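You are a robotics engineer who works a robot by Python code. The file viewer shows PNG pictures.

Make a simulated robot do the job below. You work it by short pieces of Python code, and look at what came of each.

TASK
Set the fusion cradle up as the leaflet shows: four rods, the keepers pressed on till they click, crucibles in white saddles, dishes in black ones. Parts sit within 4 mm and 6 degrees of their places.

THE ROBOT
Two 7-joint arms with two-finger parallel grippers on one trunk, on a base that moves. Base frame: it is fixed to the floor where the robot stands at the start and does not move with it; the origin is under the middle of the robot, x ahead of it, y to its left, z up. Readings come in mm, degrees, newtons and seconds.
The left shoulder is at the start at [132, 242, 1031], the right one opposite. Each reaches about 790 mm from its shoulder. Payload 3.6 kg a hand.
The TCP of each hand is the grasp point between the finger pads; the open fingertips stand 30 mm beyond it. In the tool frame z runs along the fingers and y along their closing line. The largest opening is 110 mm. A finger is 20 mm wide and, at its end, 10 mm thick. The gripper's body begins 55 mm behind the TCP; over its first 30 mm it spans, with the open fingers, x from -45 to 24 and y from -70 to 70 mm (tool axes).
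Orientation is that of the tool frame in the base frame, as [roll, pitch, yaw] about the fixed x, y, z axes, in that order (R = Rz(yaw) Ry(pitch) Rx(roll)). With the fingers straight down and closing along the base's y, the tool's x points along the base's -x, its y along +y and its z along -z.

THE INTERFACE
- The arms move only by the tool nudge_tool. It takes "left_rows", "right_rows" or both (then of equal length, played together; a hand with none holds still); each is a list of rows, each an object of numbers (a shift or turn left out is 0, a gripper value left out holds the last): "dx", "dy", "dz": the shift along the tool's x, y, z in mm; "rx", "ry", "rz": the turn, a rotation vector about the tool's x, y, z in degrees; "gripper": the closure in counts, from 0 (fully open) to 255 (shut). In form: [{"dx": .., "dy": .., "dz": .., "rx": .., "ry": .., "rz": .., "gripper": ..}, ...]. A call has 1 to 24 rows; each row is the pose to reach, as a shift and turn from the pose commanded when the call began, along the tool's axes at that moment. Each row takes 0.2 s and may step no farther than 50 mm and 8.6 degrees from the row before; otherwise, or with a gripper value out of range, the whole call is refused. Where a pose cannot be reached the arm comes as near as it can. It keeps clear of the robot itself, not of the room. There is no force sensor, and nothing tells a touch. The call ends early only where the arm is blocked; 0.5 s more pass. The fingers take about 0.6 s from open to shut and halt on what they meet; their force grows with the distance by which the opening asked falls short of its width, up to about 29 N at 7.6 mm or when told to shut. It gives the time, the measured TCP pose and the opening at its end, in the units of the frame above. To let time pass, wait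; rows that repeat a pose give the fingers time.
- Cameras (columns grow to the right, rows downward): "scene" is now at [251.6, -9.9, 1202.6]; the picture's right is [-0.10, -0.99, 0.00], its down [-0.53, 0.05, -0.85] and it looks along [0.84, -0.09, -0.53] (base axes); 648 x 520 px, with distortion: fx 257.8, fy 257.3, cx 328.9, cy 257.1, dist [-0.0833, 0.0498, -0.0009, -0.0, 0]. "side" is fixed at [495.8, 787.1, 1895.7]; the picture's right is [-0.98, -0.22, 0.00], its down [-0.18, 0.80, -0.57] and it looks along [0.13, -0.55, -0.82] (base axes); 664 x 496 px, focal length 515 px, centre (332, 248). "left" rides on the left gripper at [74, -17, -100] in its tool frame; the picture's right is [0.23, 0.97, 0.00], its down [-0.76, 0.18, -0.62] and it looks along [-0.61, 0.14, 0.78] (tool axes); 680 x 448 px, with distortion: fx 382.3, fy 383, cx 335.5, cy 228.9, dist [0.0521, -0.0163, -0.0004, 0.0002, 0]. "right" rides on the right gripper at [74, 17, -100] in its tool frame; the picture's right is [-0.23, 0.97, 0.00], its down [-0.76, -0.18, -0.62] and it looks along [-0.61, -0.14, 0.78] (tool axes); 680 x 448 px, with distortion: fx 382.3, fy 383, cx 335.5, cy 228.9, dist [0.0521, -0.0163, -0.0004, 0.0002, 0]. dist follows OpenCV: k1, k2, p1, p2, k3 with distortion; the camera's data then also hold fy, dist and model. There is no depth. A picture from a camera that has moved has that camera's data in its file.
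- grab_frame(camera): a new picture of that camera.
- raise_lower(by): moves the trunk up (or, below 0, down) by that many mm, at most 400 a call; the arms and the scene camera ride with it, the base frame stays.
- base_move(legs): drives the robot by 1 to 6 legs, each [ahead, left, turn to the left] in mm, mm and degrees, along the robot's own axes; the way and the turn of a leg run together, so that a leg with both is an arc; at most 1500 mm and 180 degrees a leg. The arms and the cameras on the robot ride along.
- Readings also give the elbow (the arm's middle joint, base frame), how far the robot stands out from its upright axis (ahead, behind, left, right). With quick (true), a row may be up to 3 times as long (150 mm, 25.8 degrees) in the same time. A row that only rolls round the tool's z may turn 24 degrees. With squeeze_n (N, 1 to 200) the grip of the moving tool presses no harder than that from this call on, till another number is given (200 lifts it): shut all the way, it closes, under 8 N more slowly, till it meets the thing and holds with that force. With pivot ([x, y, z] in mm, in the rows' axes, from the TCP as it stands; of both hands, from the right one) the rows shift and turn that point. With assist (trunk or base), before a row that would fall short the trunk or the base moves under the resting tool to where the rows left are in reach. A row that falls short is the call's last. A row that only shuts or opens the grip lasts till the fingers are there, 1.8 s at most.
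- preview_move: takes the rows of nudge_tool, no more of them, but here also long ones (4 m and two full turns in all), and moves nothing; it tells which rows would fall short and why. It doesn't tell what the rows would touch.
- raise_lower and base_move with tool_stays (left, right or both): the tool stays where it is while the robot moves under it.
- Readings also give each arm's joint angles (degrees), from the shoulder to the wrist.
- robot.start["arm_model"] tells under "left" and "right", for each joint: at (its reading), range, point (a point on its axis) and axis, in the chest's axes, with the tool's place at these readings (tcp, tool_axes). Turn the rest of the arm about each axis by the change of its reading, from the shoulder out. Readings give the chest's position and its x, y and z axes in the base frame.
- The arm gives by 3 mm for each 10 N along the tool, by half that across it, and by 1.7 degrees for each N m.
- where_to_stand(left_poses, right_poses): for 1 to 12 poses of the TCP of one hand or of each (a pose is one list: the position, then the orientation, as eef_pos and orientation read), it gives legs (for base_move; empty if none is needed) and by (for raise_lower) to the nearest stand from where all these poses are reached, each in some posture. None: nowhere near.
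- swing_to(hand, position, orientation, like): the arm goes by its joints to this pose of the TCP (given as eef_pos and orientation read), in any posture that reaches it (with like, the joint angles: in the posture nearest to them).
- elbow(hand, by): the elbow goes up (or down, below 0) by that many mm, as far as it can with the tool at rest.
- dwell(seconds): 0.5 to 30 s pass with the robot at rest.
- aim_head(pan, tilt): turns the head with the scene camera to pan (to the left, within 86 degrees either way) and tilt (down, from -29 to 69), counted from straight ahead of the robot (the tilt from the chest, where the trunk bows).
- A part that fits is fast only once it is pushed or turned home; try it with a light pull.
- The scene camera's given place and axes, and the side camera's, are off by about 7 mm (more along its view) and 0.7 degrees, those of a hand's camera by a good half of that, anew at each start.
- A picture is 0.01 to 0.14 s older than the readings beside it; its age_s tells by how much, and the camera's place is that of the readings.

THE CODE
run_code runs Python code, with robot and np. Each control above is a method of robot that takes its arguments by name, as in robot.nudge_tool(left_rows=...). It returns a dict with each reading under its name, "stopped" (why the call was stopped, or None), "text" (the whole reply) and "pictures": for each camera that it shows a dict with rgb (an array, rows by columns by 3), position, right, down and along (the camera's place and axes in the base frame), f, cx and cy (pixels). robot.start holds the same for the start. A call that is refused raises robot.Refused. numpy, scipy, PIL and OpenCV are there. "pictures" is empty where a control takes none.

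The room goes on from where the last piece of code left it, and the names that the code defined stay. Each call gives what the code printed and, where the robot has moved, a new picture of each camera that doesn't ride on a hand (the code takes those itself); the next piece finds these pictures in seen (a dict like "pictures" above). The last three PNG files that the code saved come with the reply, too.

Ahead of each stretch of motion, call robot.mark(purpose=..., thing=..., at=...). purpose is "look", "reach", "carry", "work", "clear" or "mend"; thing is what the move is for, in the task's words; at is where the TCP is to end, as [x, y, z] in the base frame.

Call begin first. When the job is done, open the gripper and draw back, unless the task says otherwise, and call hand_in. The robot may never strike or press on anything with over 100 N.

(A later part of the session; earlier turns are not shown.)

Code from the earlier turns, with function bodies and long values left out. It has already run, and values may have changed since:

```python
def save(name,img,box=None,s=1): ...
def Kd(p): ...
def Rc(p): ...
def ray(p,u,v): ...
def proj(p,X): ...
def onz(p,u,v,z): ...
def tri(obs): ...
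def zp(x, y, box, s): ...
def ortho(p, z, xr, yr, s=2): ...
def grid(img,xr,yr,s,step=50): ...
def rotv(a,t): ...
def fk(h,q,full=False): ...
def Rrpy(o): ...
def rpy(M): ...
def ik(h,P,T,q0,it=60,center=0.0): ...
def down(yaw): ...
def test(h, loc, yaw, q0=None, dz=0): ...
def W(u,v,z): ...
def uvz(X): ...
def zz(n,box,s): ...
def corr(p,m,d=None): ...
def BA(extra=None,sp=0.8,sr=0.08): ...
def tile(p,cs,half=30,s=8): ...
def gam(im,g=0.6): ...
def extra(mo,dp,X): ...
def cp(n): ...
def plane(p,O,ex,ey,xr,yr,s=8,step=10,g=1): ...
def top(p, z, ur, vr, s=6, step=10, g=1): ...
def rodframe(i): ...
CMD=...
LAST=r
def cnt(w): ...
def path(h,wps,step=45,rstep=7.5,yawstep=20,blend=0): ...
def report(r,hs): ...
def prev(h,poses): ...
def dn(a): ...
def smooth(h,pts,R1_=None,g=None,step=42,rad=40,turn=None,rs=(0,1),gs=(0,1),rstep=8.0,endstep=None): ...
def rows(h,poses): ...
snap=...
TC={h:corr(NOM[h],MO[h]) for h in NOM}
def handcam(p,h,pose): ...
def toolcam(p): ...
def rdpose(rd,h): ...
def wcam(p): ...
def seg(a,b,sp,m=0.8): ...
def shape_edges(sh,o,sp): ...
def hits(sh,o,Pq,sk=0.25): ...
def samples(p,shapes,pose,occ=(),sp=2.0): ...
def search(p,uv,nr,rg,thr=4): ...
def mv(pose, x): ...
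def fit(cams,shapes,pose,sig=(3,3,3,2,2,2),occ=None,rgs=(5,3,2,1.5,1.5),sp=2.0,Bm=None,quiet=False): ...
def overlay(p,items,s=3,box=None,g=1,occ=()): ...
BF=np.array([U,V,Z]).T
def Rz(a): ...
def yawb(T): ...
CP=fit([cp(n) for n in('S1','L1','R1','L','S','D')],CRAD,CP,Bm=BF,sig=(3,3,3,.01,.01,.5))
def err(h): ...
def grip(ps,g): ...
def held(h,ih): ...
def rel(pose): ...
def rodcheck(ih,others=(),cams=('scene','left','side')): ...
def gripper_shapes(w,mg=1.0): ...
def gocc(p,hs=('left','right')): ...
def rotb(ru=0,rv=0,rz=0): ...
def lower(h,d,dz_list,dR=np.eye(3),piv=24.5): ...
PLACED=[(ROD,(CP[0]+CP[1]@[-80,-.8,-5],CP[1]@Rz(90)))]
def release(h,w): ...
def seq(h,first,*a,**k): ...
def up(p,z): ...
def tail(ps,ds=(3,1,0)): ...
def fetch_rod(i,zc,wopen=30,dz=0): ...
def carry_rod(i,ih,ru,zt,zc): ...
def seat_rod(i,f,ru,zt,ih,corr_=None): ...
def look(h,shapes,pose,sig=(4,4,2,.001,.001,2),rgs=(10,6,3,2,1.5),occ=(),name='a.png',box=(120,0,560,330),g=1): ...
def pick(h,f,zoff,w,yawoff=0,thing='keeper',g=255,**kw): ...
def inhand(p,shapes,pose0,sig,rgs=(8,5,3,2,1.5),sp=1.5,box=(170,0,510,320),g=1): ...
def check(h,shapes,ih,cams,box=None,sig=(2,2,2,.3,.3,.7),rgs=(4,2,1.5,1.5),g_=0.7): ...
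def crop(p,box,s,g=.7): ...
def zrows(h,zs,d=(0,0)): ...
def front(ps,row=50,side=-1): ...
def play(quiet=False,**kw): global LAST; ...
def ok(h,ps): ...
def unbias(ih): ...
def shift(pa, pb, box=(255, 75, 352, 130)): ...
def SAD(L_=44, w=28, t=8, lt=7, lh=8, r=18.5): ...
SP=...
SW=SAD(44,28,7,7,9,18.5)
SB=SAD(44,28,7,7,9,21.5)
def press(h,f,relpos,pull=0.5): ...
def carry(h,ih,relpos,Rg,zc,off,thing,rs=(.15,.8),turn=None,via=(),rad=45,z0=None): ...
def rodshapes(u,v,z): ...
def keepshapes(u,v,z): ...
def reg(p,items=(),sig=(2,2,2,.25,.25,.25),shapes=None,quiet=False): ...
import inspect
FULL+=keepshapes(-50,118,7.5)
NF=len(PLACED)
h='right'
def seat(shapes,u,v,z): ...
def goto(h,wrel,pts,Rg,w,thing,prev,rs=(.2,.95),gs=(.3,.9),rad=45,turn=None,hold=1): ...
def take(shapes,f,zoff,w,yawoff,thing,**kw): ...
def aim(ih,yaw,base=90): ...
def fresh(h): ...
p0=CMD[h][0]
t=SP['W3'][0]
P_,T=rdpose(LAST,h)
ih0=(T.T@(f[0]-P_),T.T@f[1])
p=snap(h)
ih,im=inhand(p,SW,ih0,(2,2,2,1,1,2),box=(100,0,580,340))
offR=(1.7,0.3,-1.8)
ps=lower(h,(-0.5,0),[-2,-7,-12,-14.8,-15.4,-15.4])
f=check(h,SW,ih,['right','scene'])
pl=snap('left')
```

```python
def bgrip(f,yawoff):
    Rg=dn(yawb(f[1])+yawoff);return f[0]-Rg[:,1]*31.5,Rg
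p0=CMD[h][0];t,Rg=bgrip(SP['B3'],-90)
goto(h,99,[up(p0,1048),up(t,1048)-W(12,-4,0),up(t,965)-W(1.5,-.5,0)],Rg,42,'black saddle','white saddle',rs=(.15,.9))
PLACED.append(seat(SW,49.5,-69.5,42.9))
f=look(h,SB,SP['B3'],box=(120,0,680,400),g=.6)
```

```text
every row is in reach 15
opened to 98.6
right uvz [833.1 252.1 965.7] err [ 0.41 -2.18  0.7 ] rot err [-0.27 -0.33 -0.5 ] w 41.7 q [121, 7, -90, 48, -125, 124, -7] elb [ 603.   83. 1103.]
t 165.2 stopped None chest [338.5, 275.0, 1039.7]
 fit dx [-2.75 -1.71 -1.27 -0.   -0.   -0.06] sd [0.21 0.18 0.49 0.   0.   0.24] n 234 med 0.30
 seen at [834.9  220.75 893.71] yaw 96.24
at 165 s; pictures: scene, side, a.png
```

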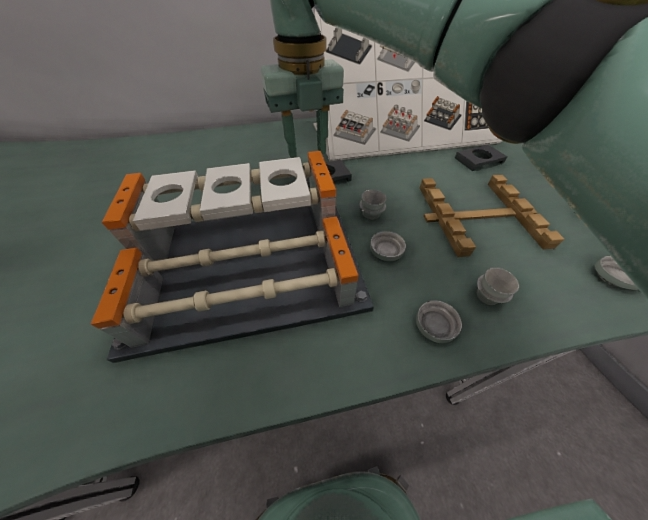

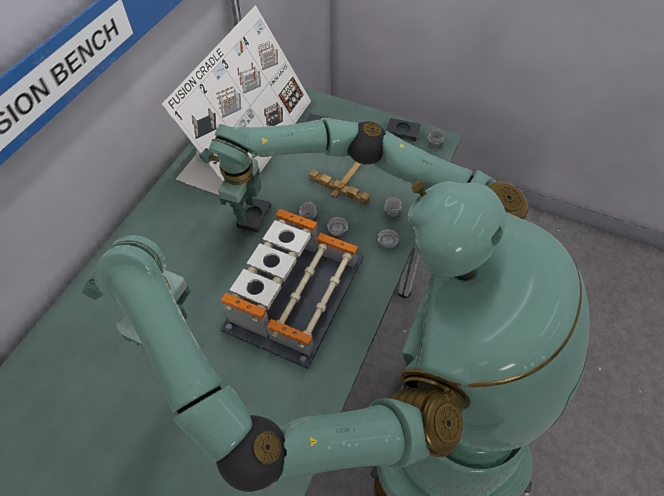

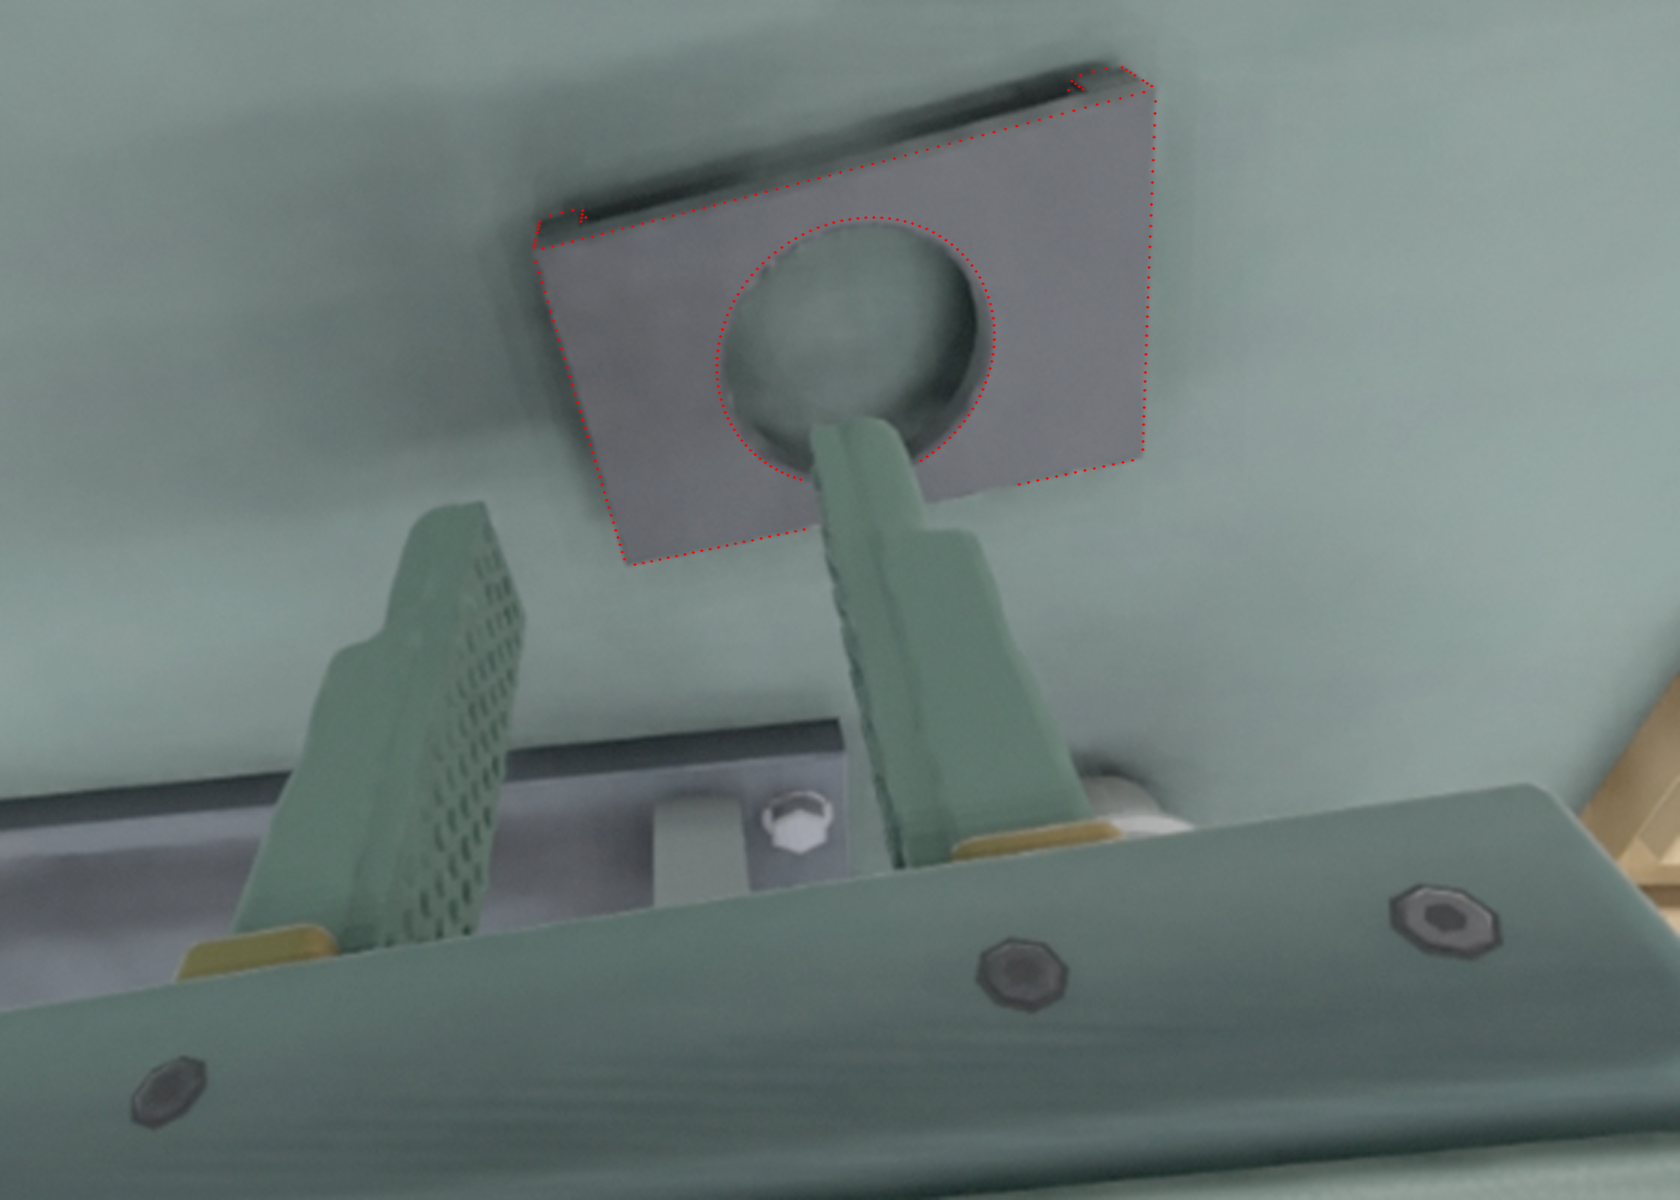

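```python
def takeB(f,yawoff):
    t,Rg=bgrip(f,yawoff)
    pick(h,(t,f[1]),18.7,42,yawoff=yawoff,thing='black saddle')
    P_,T=rdpose(LAST,h)
    ih0=(np.array([0,31.5,19.]),Rg.T@f[1])
    p=snap(h);ih,im=inhand(p,SB,ih0,(2,2,2,1,1,2),box=(160,0,640,340),g=.6);save('c.png',im,None,.8)
    return ih
ih=takeB(f,-90)
```

```text
right uvz [833.21 254.15 909.6 ] err [ 2.06  0.35 -2.25] rot err [-0.2  -0.02 -0.14] w 25.1 q [115, 9, -89, 54, -126, 118, -1] elb [ 608.   76. 1069.]
t 167.0 stopped None chest [338.4, 275.1, 1039.7]
 fit dx [ 1.31 -0.68 -2.    0.3  -0.54  0.03] sd [0.25 0.24 0.43 0.74 0.73 0.32] n 137 med 0.28
 in hand [ 1.31 30.82 17.  ] [ 0.3  -0.54  0.03]
at 167 s; pictures: scene, side, c.png
```

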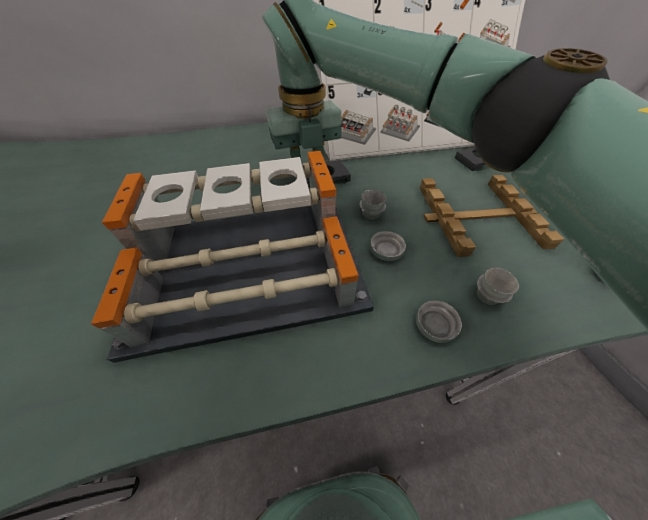

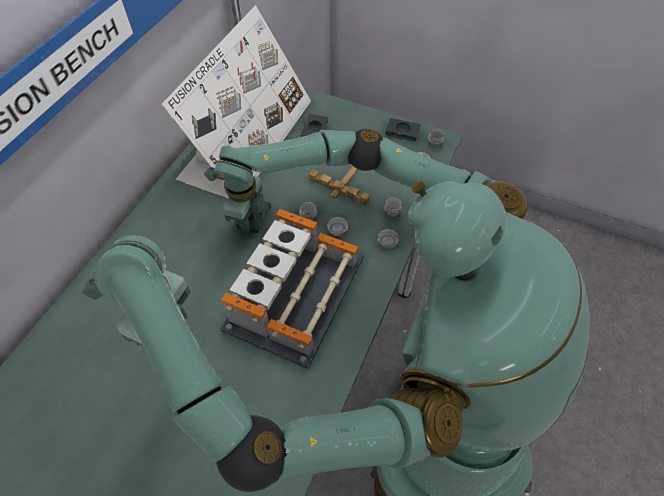

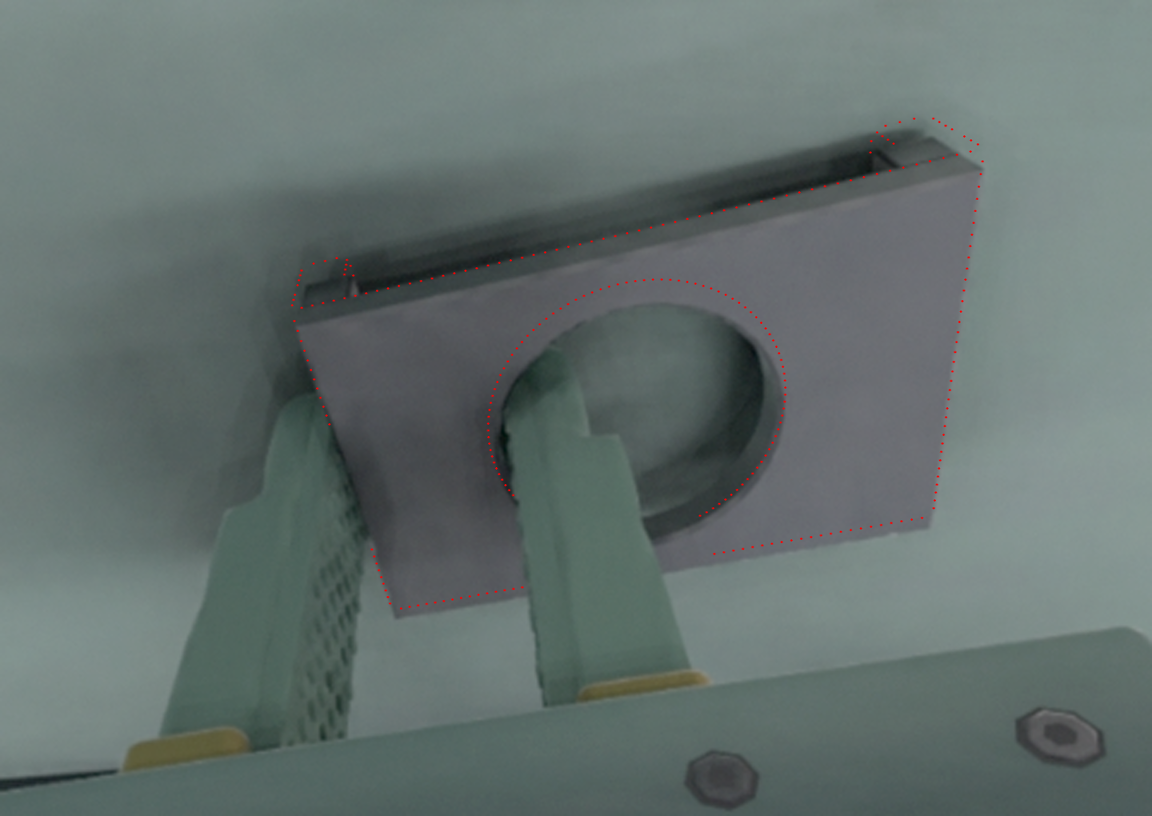

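```python
p=snap(h);Rg=bgrip(f,-90)[1];RB=Rg.T@f[1]
for z0 in(16.5,17.5):
    ih,im=inhand(p,SB,(np.array([-.7,31.2,z0]),RB),(2,2,2,.5,.5,1),rgs=(2,1.5,1.5),box=(160,0,640,340),g=.6)
save('c.png',im)
```

```text
 fit dx [-0.35 -0.43  0.38  0.09 -0.22  0.01] sd [0.17 0.16 0.3  0.36 0.3  0.23] n 214 med 0.22
 in hand [-1.05 30.77 16.88] [ 0.09 -0.22  0.01]
 fit dx [-0.37 -0.42 -0.59  0.08 -0.23  0.01] sd [0.18 0.16 0.3  0.36 0.3  0.23] n 215 med 0.23
 in hand [-1.07 30.78 16.91] [ 0.08 -0.23  0.01]
at 167 s; pictures: c.png
```

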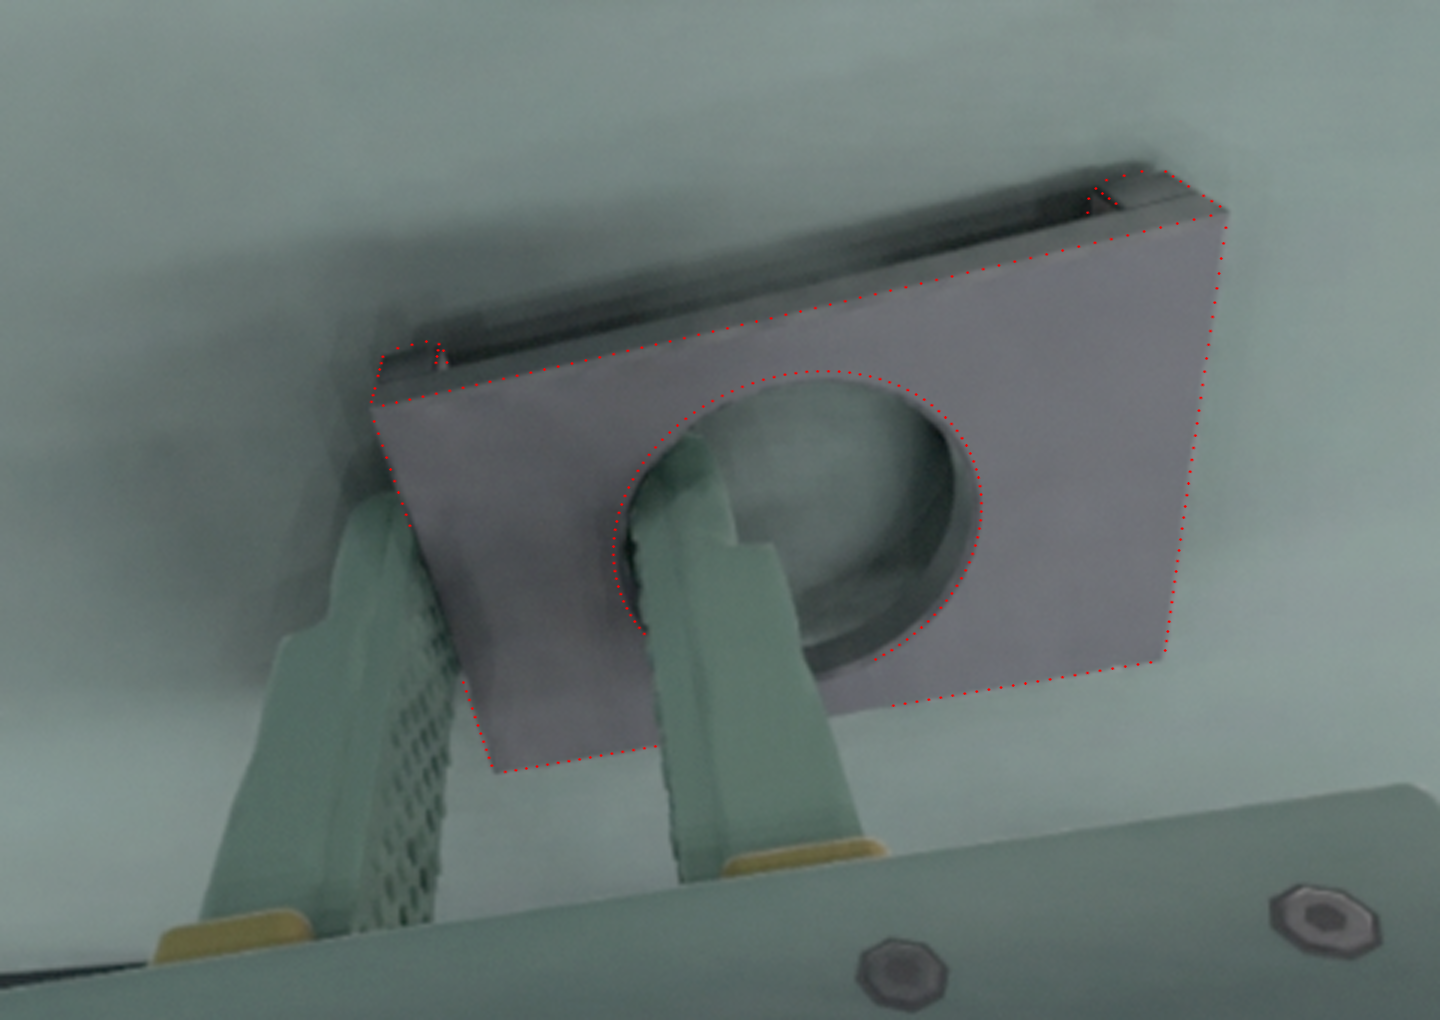

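```python
offR=(1.8,0.3,-1.6)
carry(h,ih,(-50.4,70.8,23),aim(ih,0.2),1052,offR,'black saddle',rs=(.15,.75))
f=check(h,SB,ih,['right','scene'],g_=.6,rgs=(3,2,1.5,1.5))
```

```text
every row is in reach 20
right uvz [567.27 444.71 977.7 ] err [ 2.64 -1.03 -1.93] rot err [ 0.1   0.   -0.24] w 25.1 q [125, -7, -80, 91, -114, 120, -30] elb [ 591.  162. 1124.]
t 171.1 stopped None chest [340.5, 274.9, 1034.8]
 fit dx [-0.3  -0.28 -0.22  0.03  0.05  0.03] sd [0.17 0.23 0.52 0.21 0.23 0.11] n 150 med 0.33
readings [-49.56  69.37  22.67] yaw 179.96 up leans [0.09 0.13]
 fit dx [ 0.39  0.4   0.5   0.05 -0.1  -0.03] sd [0.12 0.15 0.24 0.23 0.26 0.23] n 217 med 0.26
['right'] [-49.17  69.77  23.16] yaw 179.93 up leans [-0.01  0.08]
 fit dx [ 0.43  0.36  0.46  0.05 -0.11  0.  ] sd [0.12 0.14 0.23 0.23 0.26 0.22] n 323 med 0.41
['right', 'scene'] [-49.13  69.73  23.13] yaw 179.96 up leans [-0.02  0.08]
at 171 s; pictures: scene, side, a.png, b.png
```

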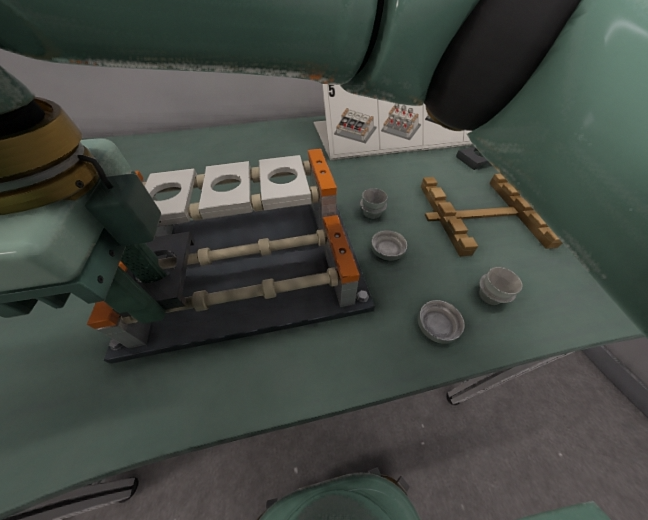

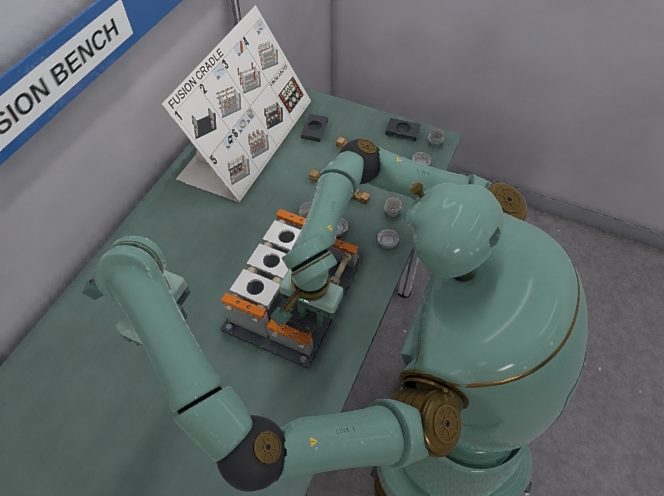

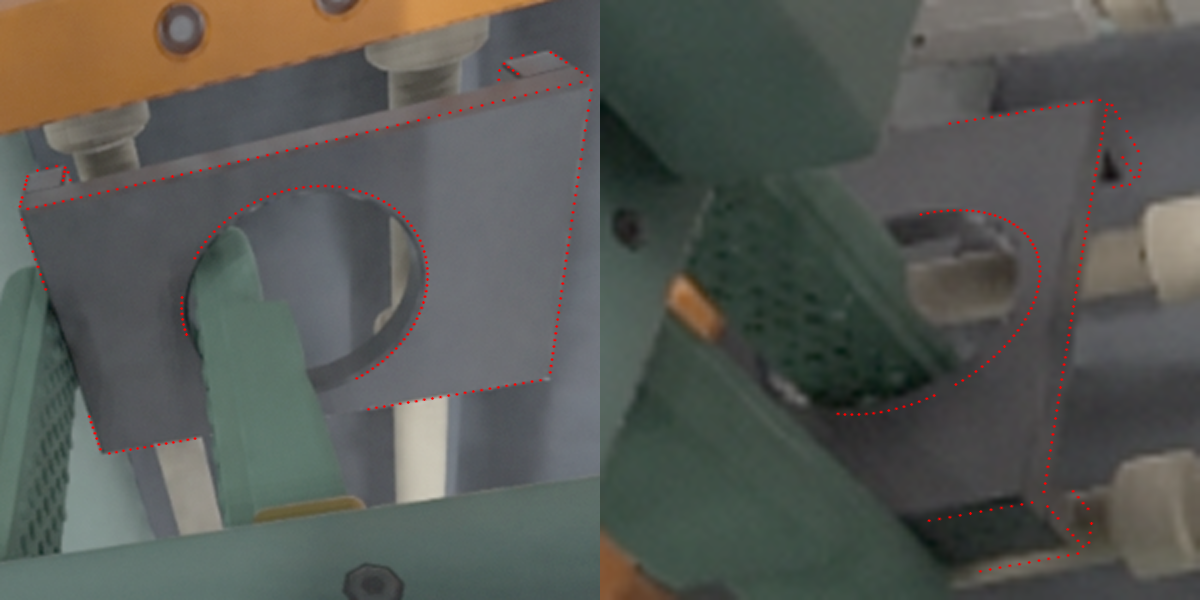

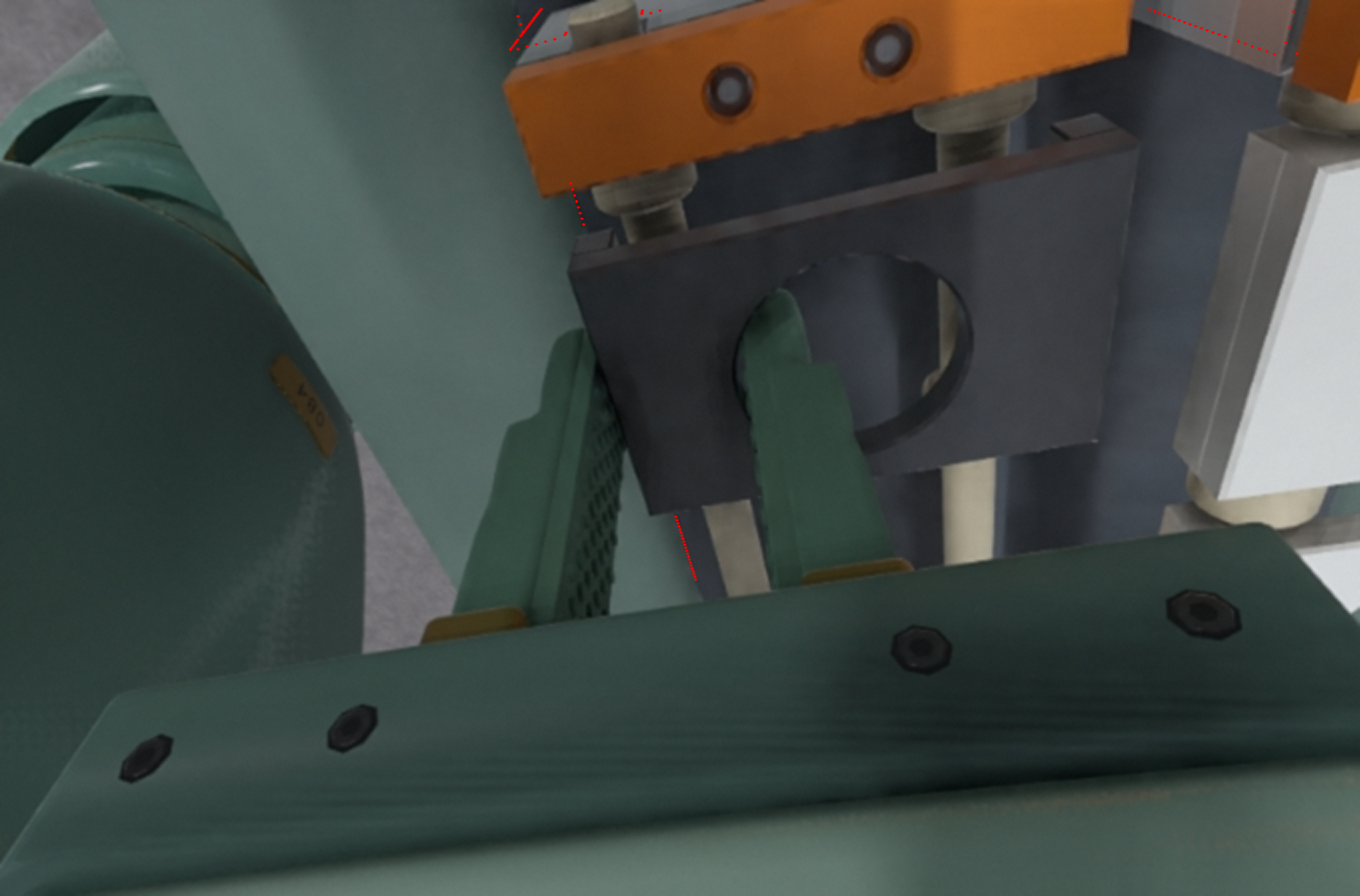

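```python
pr=snap('right');ps_=snap('scene')
g=held(h,ih)
qr=reg(pr,[(SB,g)]+PLACED);qs=reg(ps_,[(SB,g)]+PLACED)
oc=gocc(ps_)+[(SB,f)]
save('a.png',overlay(qs,[(FULL,CP),(SB,f)],5,(90,140,390,370),g=.6,occ=gocc(ps_)))
save('b.png',overlay(qr,[(FULL,CP)],3,(200,0,680,330),g=.7,occ=gocc(pr)+[(SB,f)]))
```

```text
fit dx [-0.31 -0.29 -0.2   0.03  0.05  0.03] sd [0.17 0.24 0.53 0.21 0.23 0.11] n 143 med 0.38
 fit dx [-0.78  0.06  0.31 -0.12 -0.06 -0.01] sd [0.24 0.12 0.28 0.14 0.16 0.11] n 1541 med 0.38
at 171 s; pictures: a.png, b.png
```

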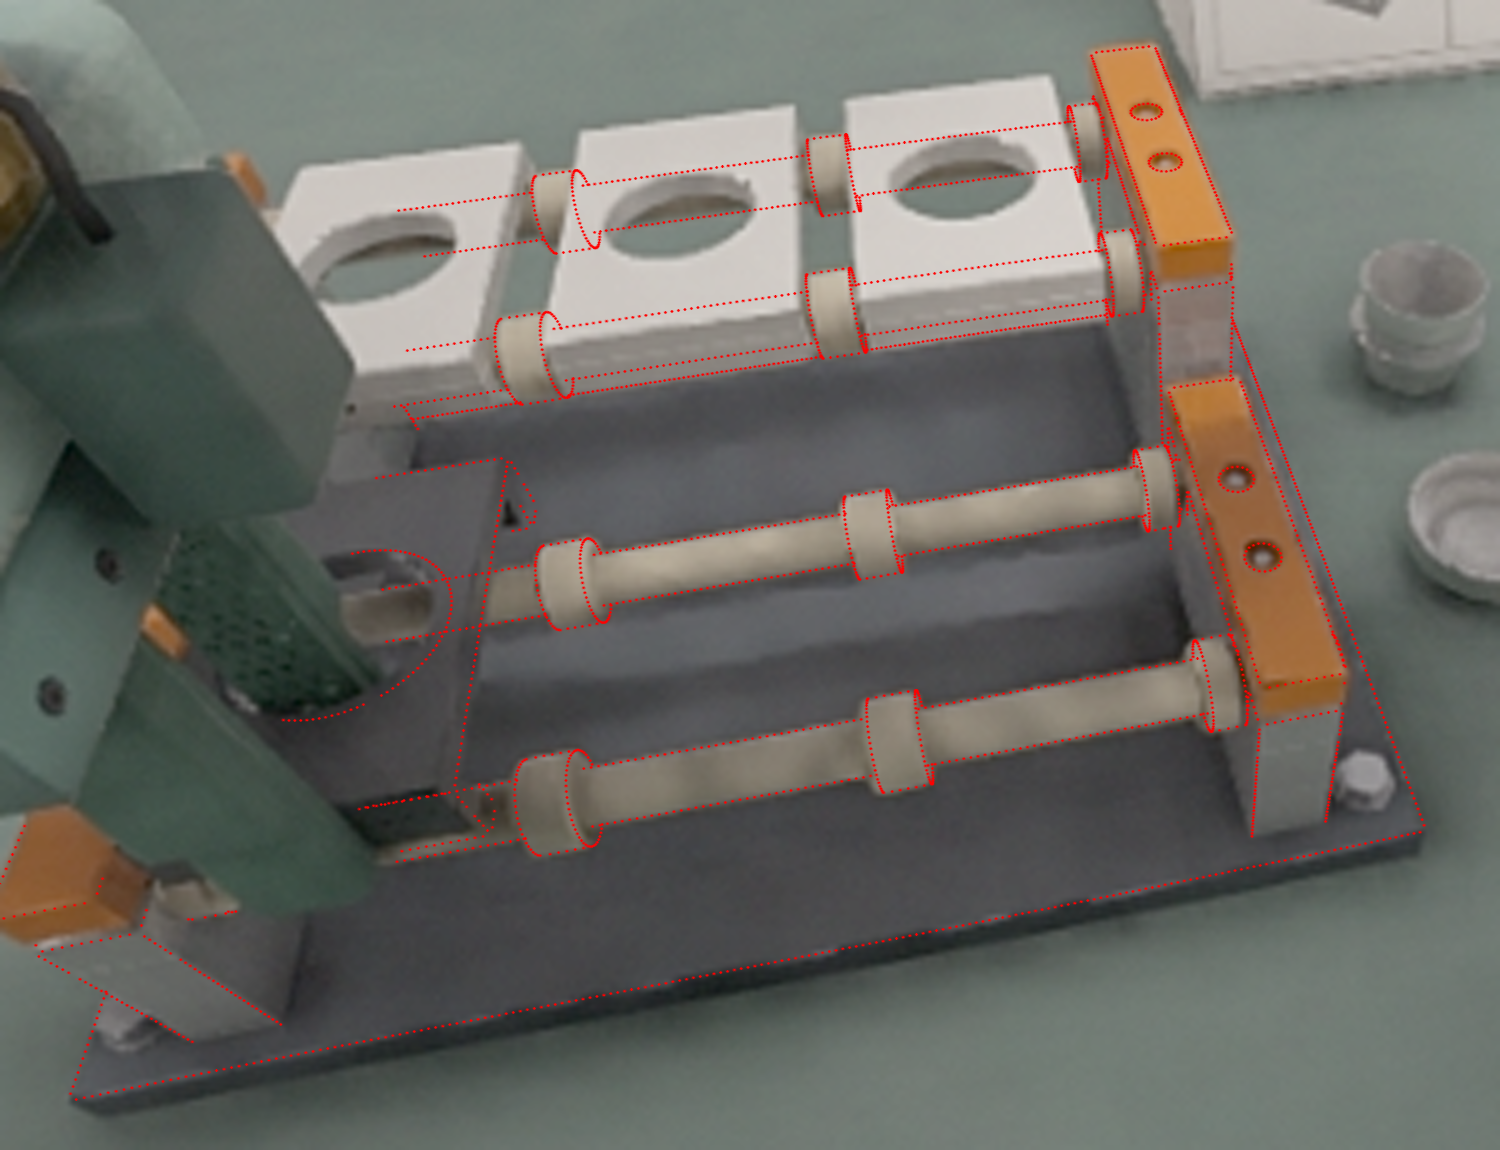

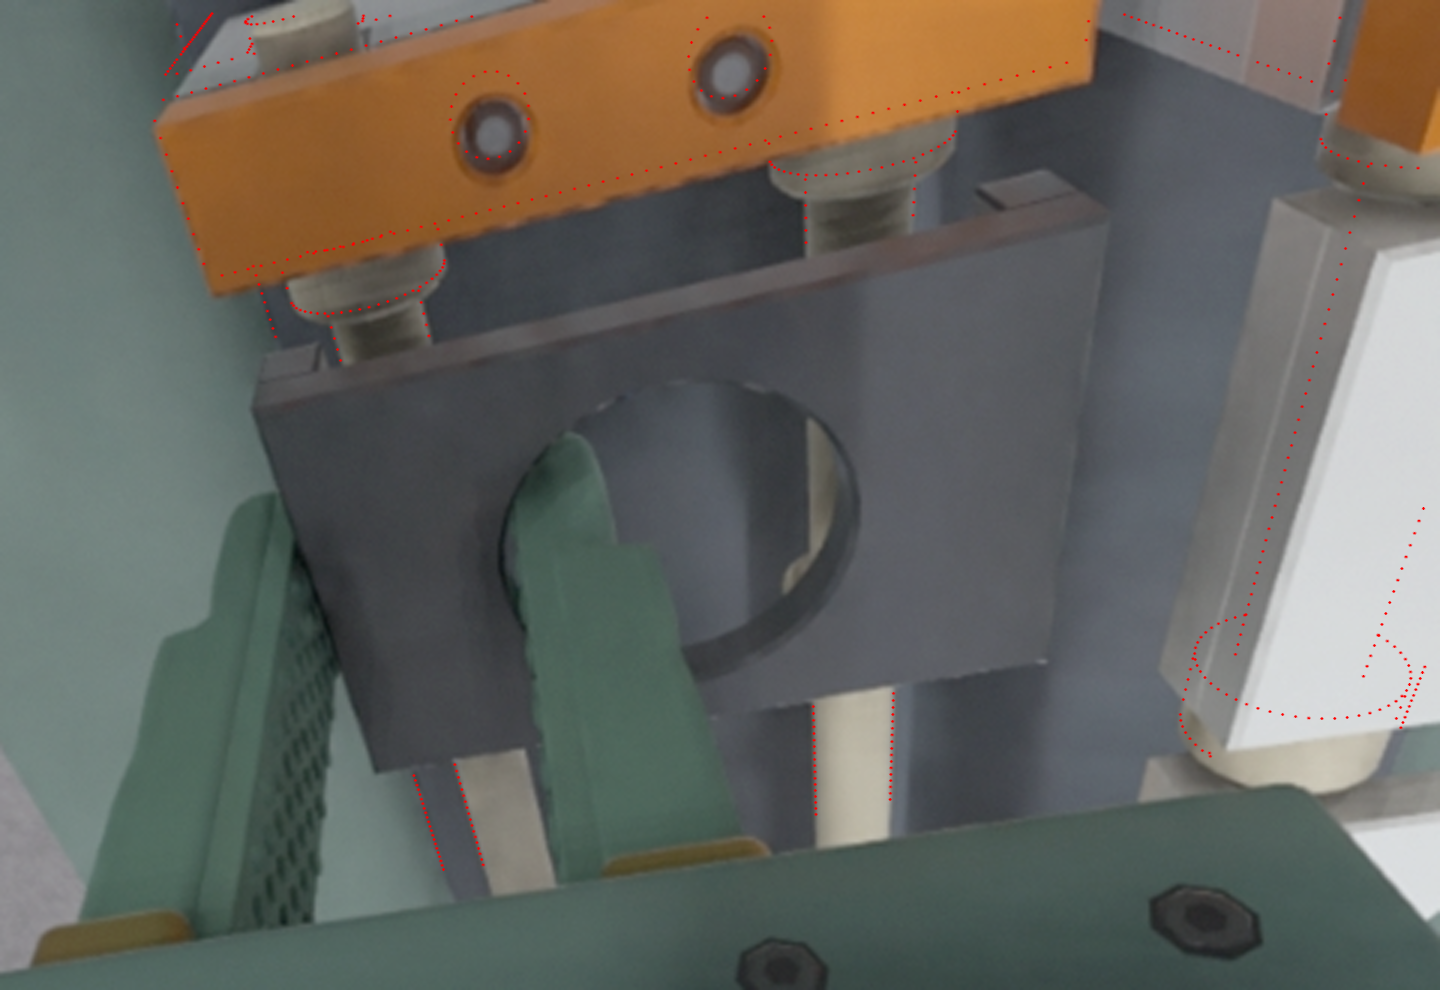

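```python
def score(q,shapes,f,oc,sp=2.):
    Ps,Ts=samples(q,shapes,f,oc,sp);Pw=f[0]+Ps@f[1].T;uv=proj(q,Pw);tg=proj(q,Pw+Ts@f[1].T*.2)-uv;tg/=np.linalg.norm(tg,axis=1)[:,None]+1e-9
    off,w=search(q,uv,tg[:,::-1]*[1,-1],1.5);return (w*np.exp(-.5*(off/.7)**2)).sum()/len(w)
def reg(p,items=(),sig=(2,2,2,.25,.25,.25),shapes=None,quiet=False):
    q=wcam(p);oc=gocc(p)+[it for it in items if not any(it is x for x in PLACED[:NF])]
    sh=shapes or FULL;best=None
    for d in ([(0,0,0),(0,2.5,0),(0,-2.5,0),(2.5,0,0),(-2.5,0,0)] if p['cam'] in TC else [(0,0,0)]):
        f=fit([q],sh,(CP[0]+W(*d),CP[1]),Bm=BF,sig=sig,occ=[oc],rgs=(5,3,1.5,1.5),quiet=True);s=score(q,sh,f,oc)
        if best is None or s>best[0]: best=(s,f)
    s,f=best
    if not quiet: print(' reg',p['cam'],'score %.2f'%s,'shift',uvz(f[0])-uvz(CP[0]))
    dR=CP[1]@f[1].T;o=dict(q);o['position']=CP[0]+dR@(q['position']-f[0]);o['right'],o['down'],o['along']=(dR@Rc(q)).T
    return o
src=inspect.getsource(check).replace("overlay(q,[(CRAD,CP)],2,None,occ=gocc(q)+[(shapes,f)]+PLACED)","overlay(q,[(FULL,CP)],2,None,occ=gocc(q)+[(shapes,f)]+PLACED[NF:],g=g_)")
exec(src)
f=check(h,SB,ih,['right','scene'],g_=.6,rgs=(6,3,1.5,1.5),sig=(3,3,3,.3,.3,.7))
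```

```text
reg right score 0.56 shift [-0.3  -2.41 -0.01]
readings [-49.56  69.37  22.67] yaw 179.96 up leans [0.09 0.13]
 fit dx [ 0.43  2.47  0.4   0.08 -0.09  0.01] sd [0.12 0.15 0.26 0.23 0.26 0.23] n 222 med 0.28
['right'] [-49.14  71.84  23.07] yaw -180.03 up leans [-0.    0.05]
 fit dx [ 0.48  2.6   0.65  0.04 -0.03  0.03] sd [0.12 0.14 0.24 0.23 0.26 0.23] n 357 med 0.36
['right', 'scene'] [-49.09  71.97  23.32] yaw -180.01 up leans [0.06 0.09]
at 171 s; pictures: a.png, b.png
```

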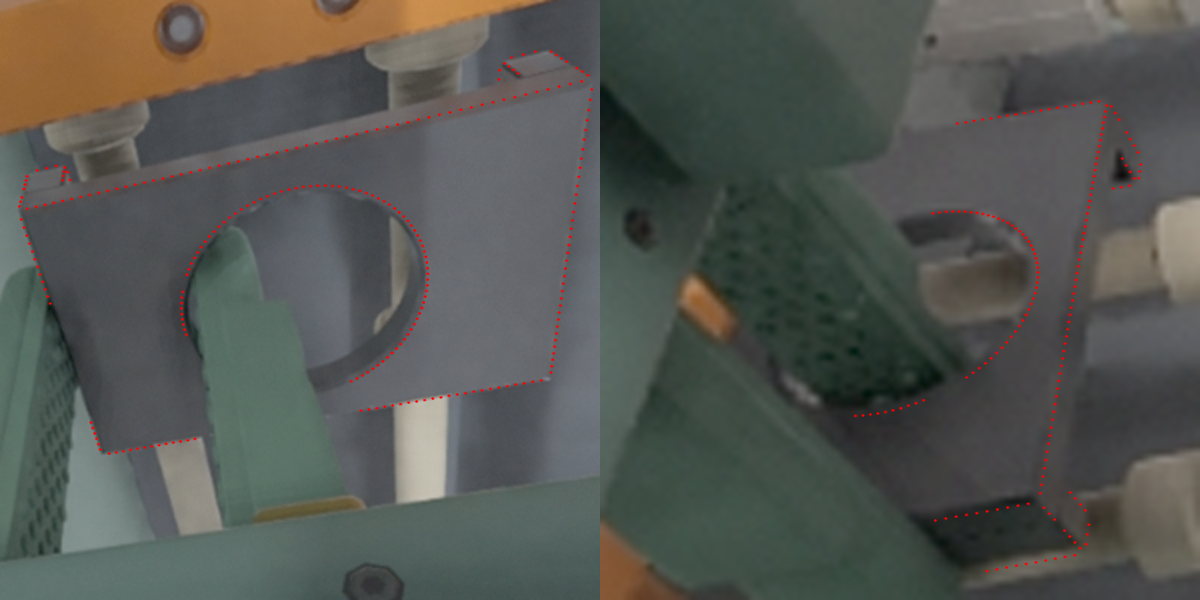

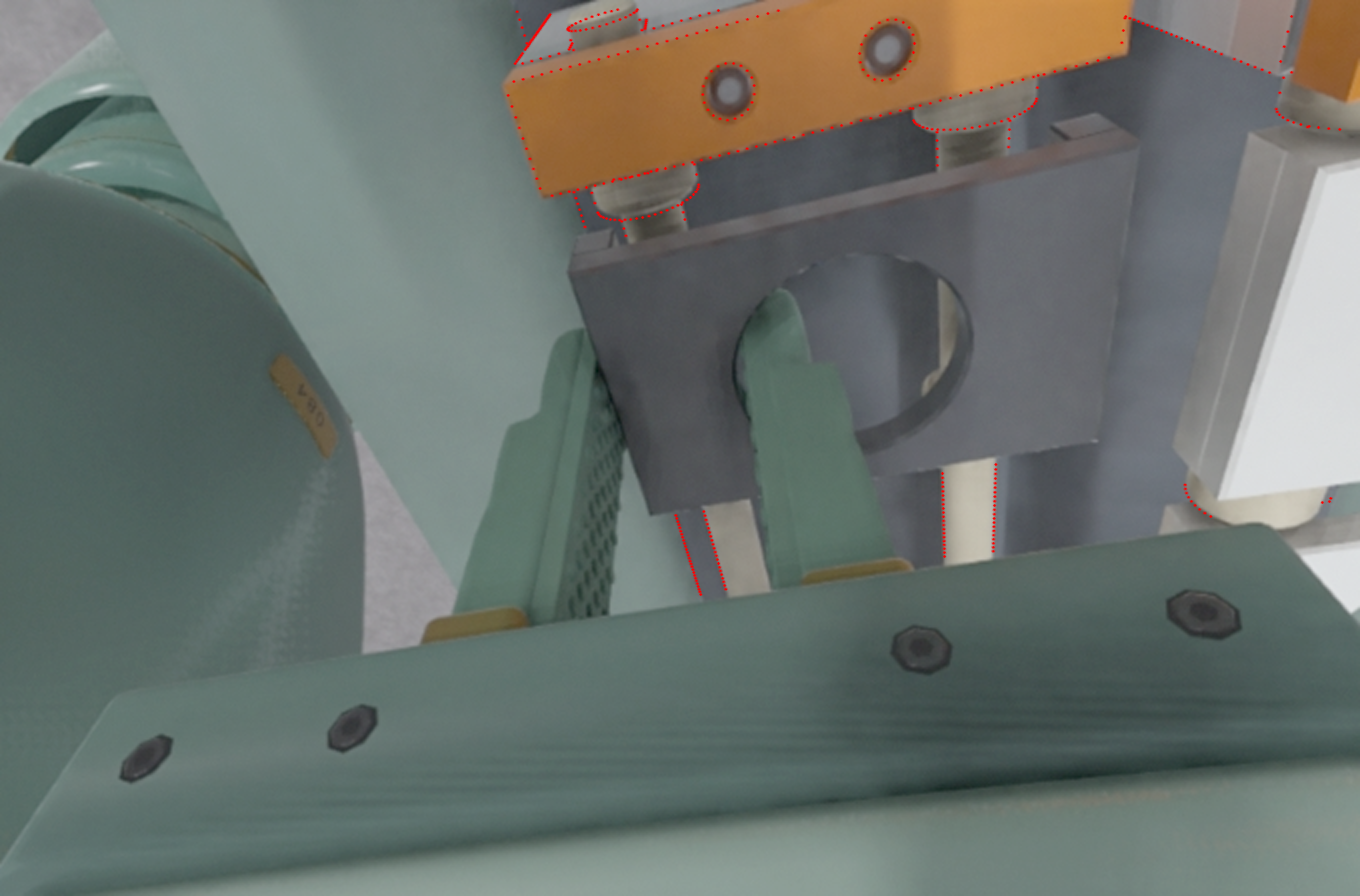

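```python
ps=lower(h,(-1.0,-0.9),[-1.5,-6,-11,-14.5,-15.2,-15.2])
robot.mark(purpose='carry',thing='black saddle',at=list(ps[-1][0]))
play(right=ps)
f=check(h,SB,ih,['right','scene'],g_=.6,rgs=(6,3,1.5,1.5),sig=(3,3,3,.3,.3,.7))
```

```text
right uvz [563.58 444.81 962.6 ] err [-0.04 -0.03 -1.83] rot err [ 0.1  -0.1  -0.15] w 25.1 q [123, -7, -81, 93, -115, 119, -29] elb [ 596.  161. 1113.]
t 172.4 stopped None chest [340.6, 274.8, 1034.8]
 reg right score 0.50 shift [-1.65 -1.83 -0.85]
readings [-53.22  69.53   7.62] yaw -179.94 up leans [-0.01  0.13]
 fit dx [ 1.53  1.15  0.64  0.34 -0.19  0.14] sd [0.12 0.26 0.28 0.27 0.27 0.3 ] n 227 med 0.48
['right'] [-51.69  70.67   8.26] yaw -179.80 up leans [-0.21 -0.21]
 fit dx [ 1.57  1.26  0.76  0.28 -0.09  0.28] sd [0.13 0.23 0.26 0.27 0.28 0.27] n 333 med 0.43
['right', 'scene'] [-51.65  70.79   8.39] yaw -179.67 up leans [-0.1  -0.15]
at 172 s; pictures: scene, side, a.png, b.png
```

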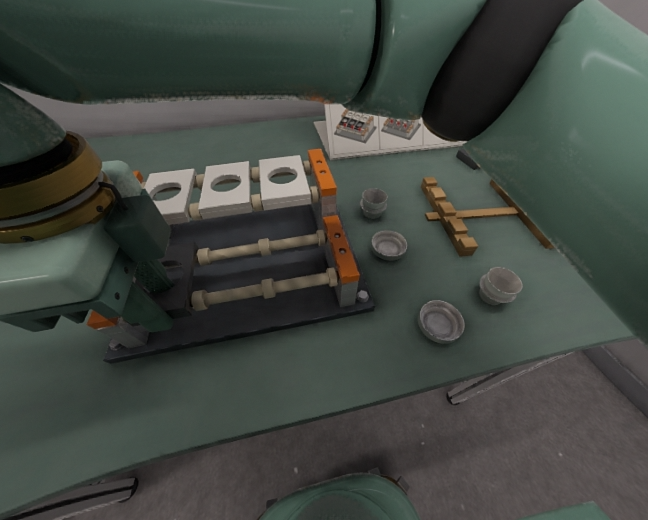

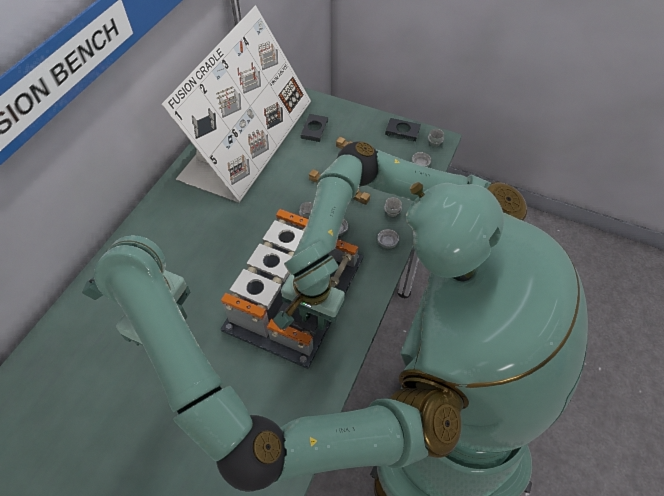

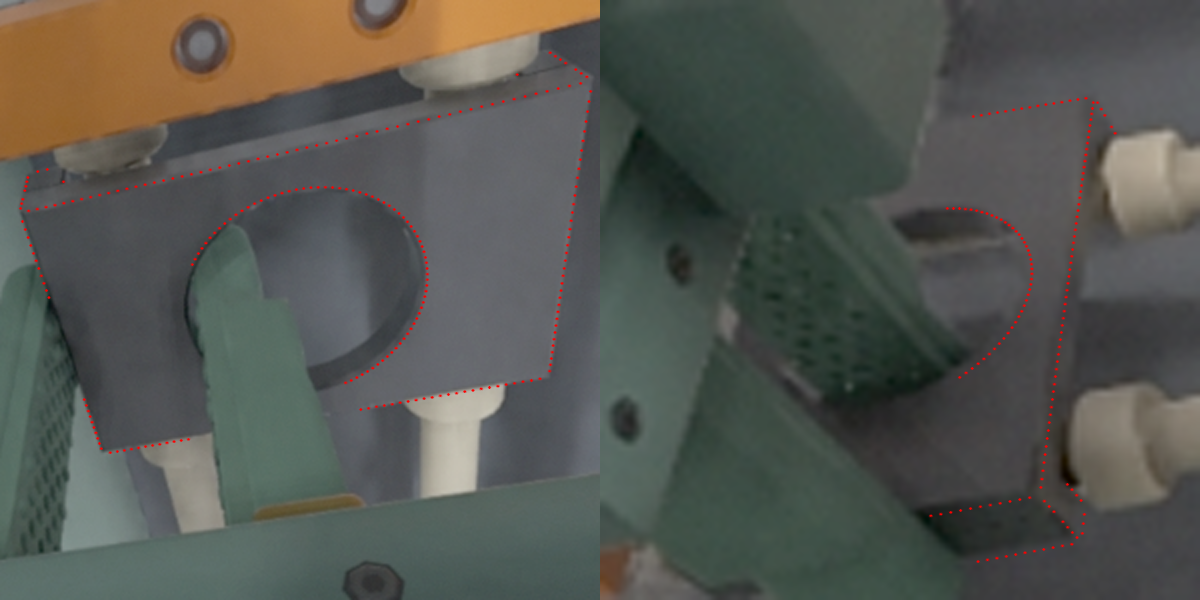

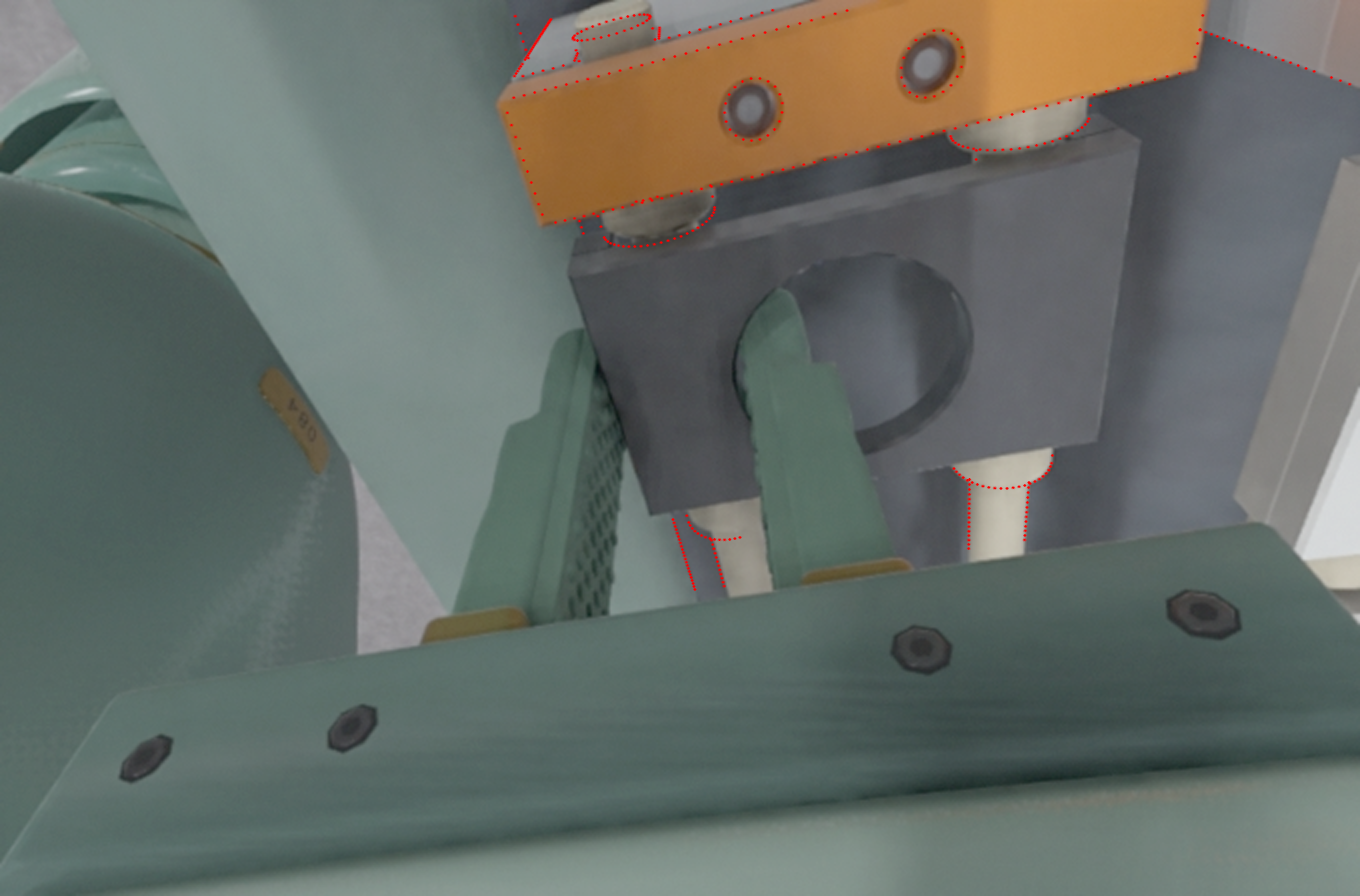

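```python
p0=CMD[h][0];t,Rg=bgrip(SP['B2'],-90)
goto(h,42,[up(p0,1046),W(705,175,1046),up(t,965)-W(2.5,.5,0)],Rg,42,'black saddle','black saddle',rs=(.15,.9))
PLACED.append(seat(SB,-51.3,70.8,8))
f=look(h,SB,SP['B2'],box=(120,0,680,400),g=.6)
```

```text
every row is in reach 19
opened to 42.2
right uvz [821.8  -89.64 964.3 ] err [-2.45 -1.89 -0.7 ] rot err [ 0.12 -0.08  0.1 ] w 42.2 q [126, 43, -100, 51, -124, 124, -45] elb [ 536.  -98. 1102.]
t 177.1 stopped None chest [340.2, 274.6, 1035.2]
 fit dx [ 1.56 -0.32  1.82 -0.    0.   -0.07] sd [0.22 0.38 0.91 0.   0.   0.23] n 150 med 0.29
 seen at [ 833.51 -118.64  897.48] yaw 99.43
at 177 s; pictures: scene, side, a.png
```

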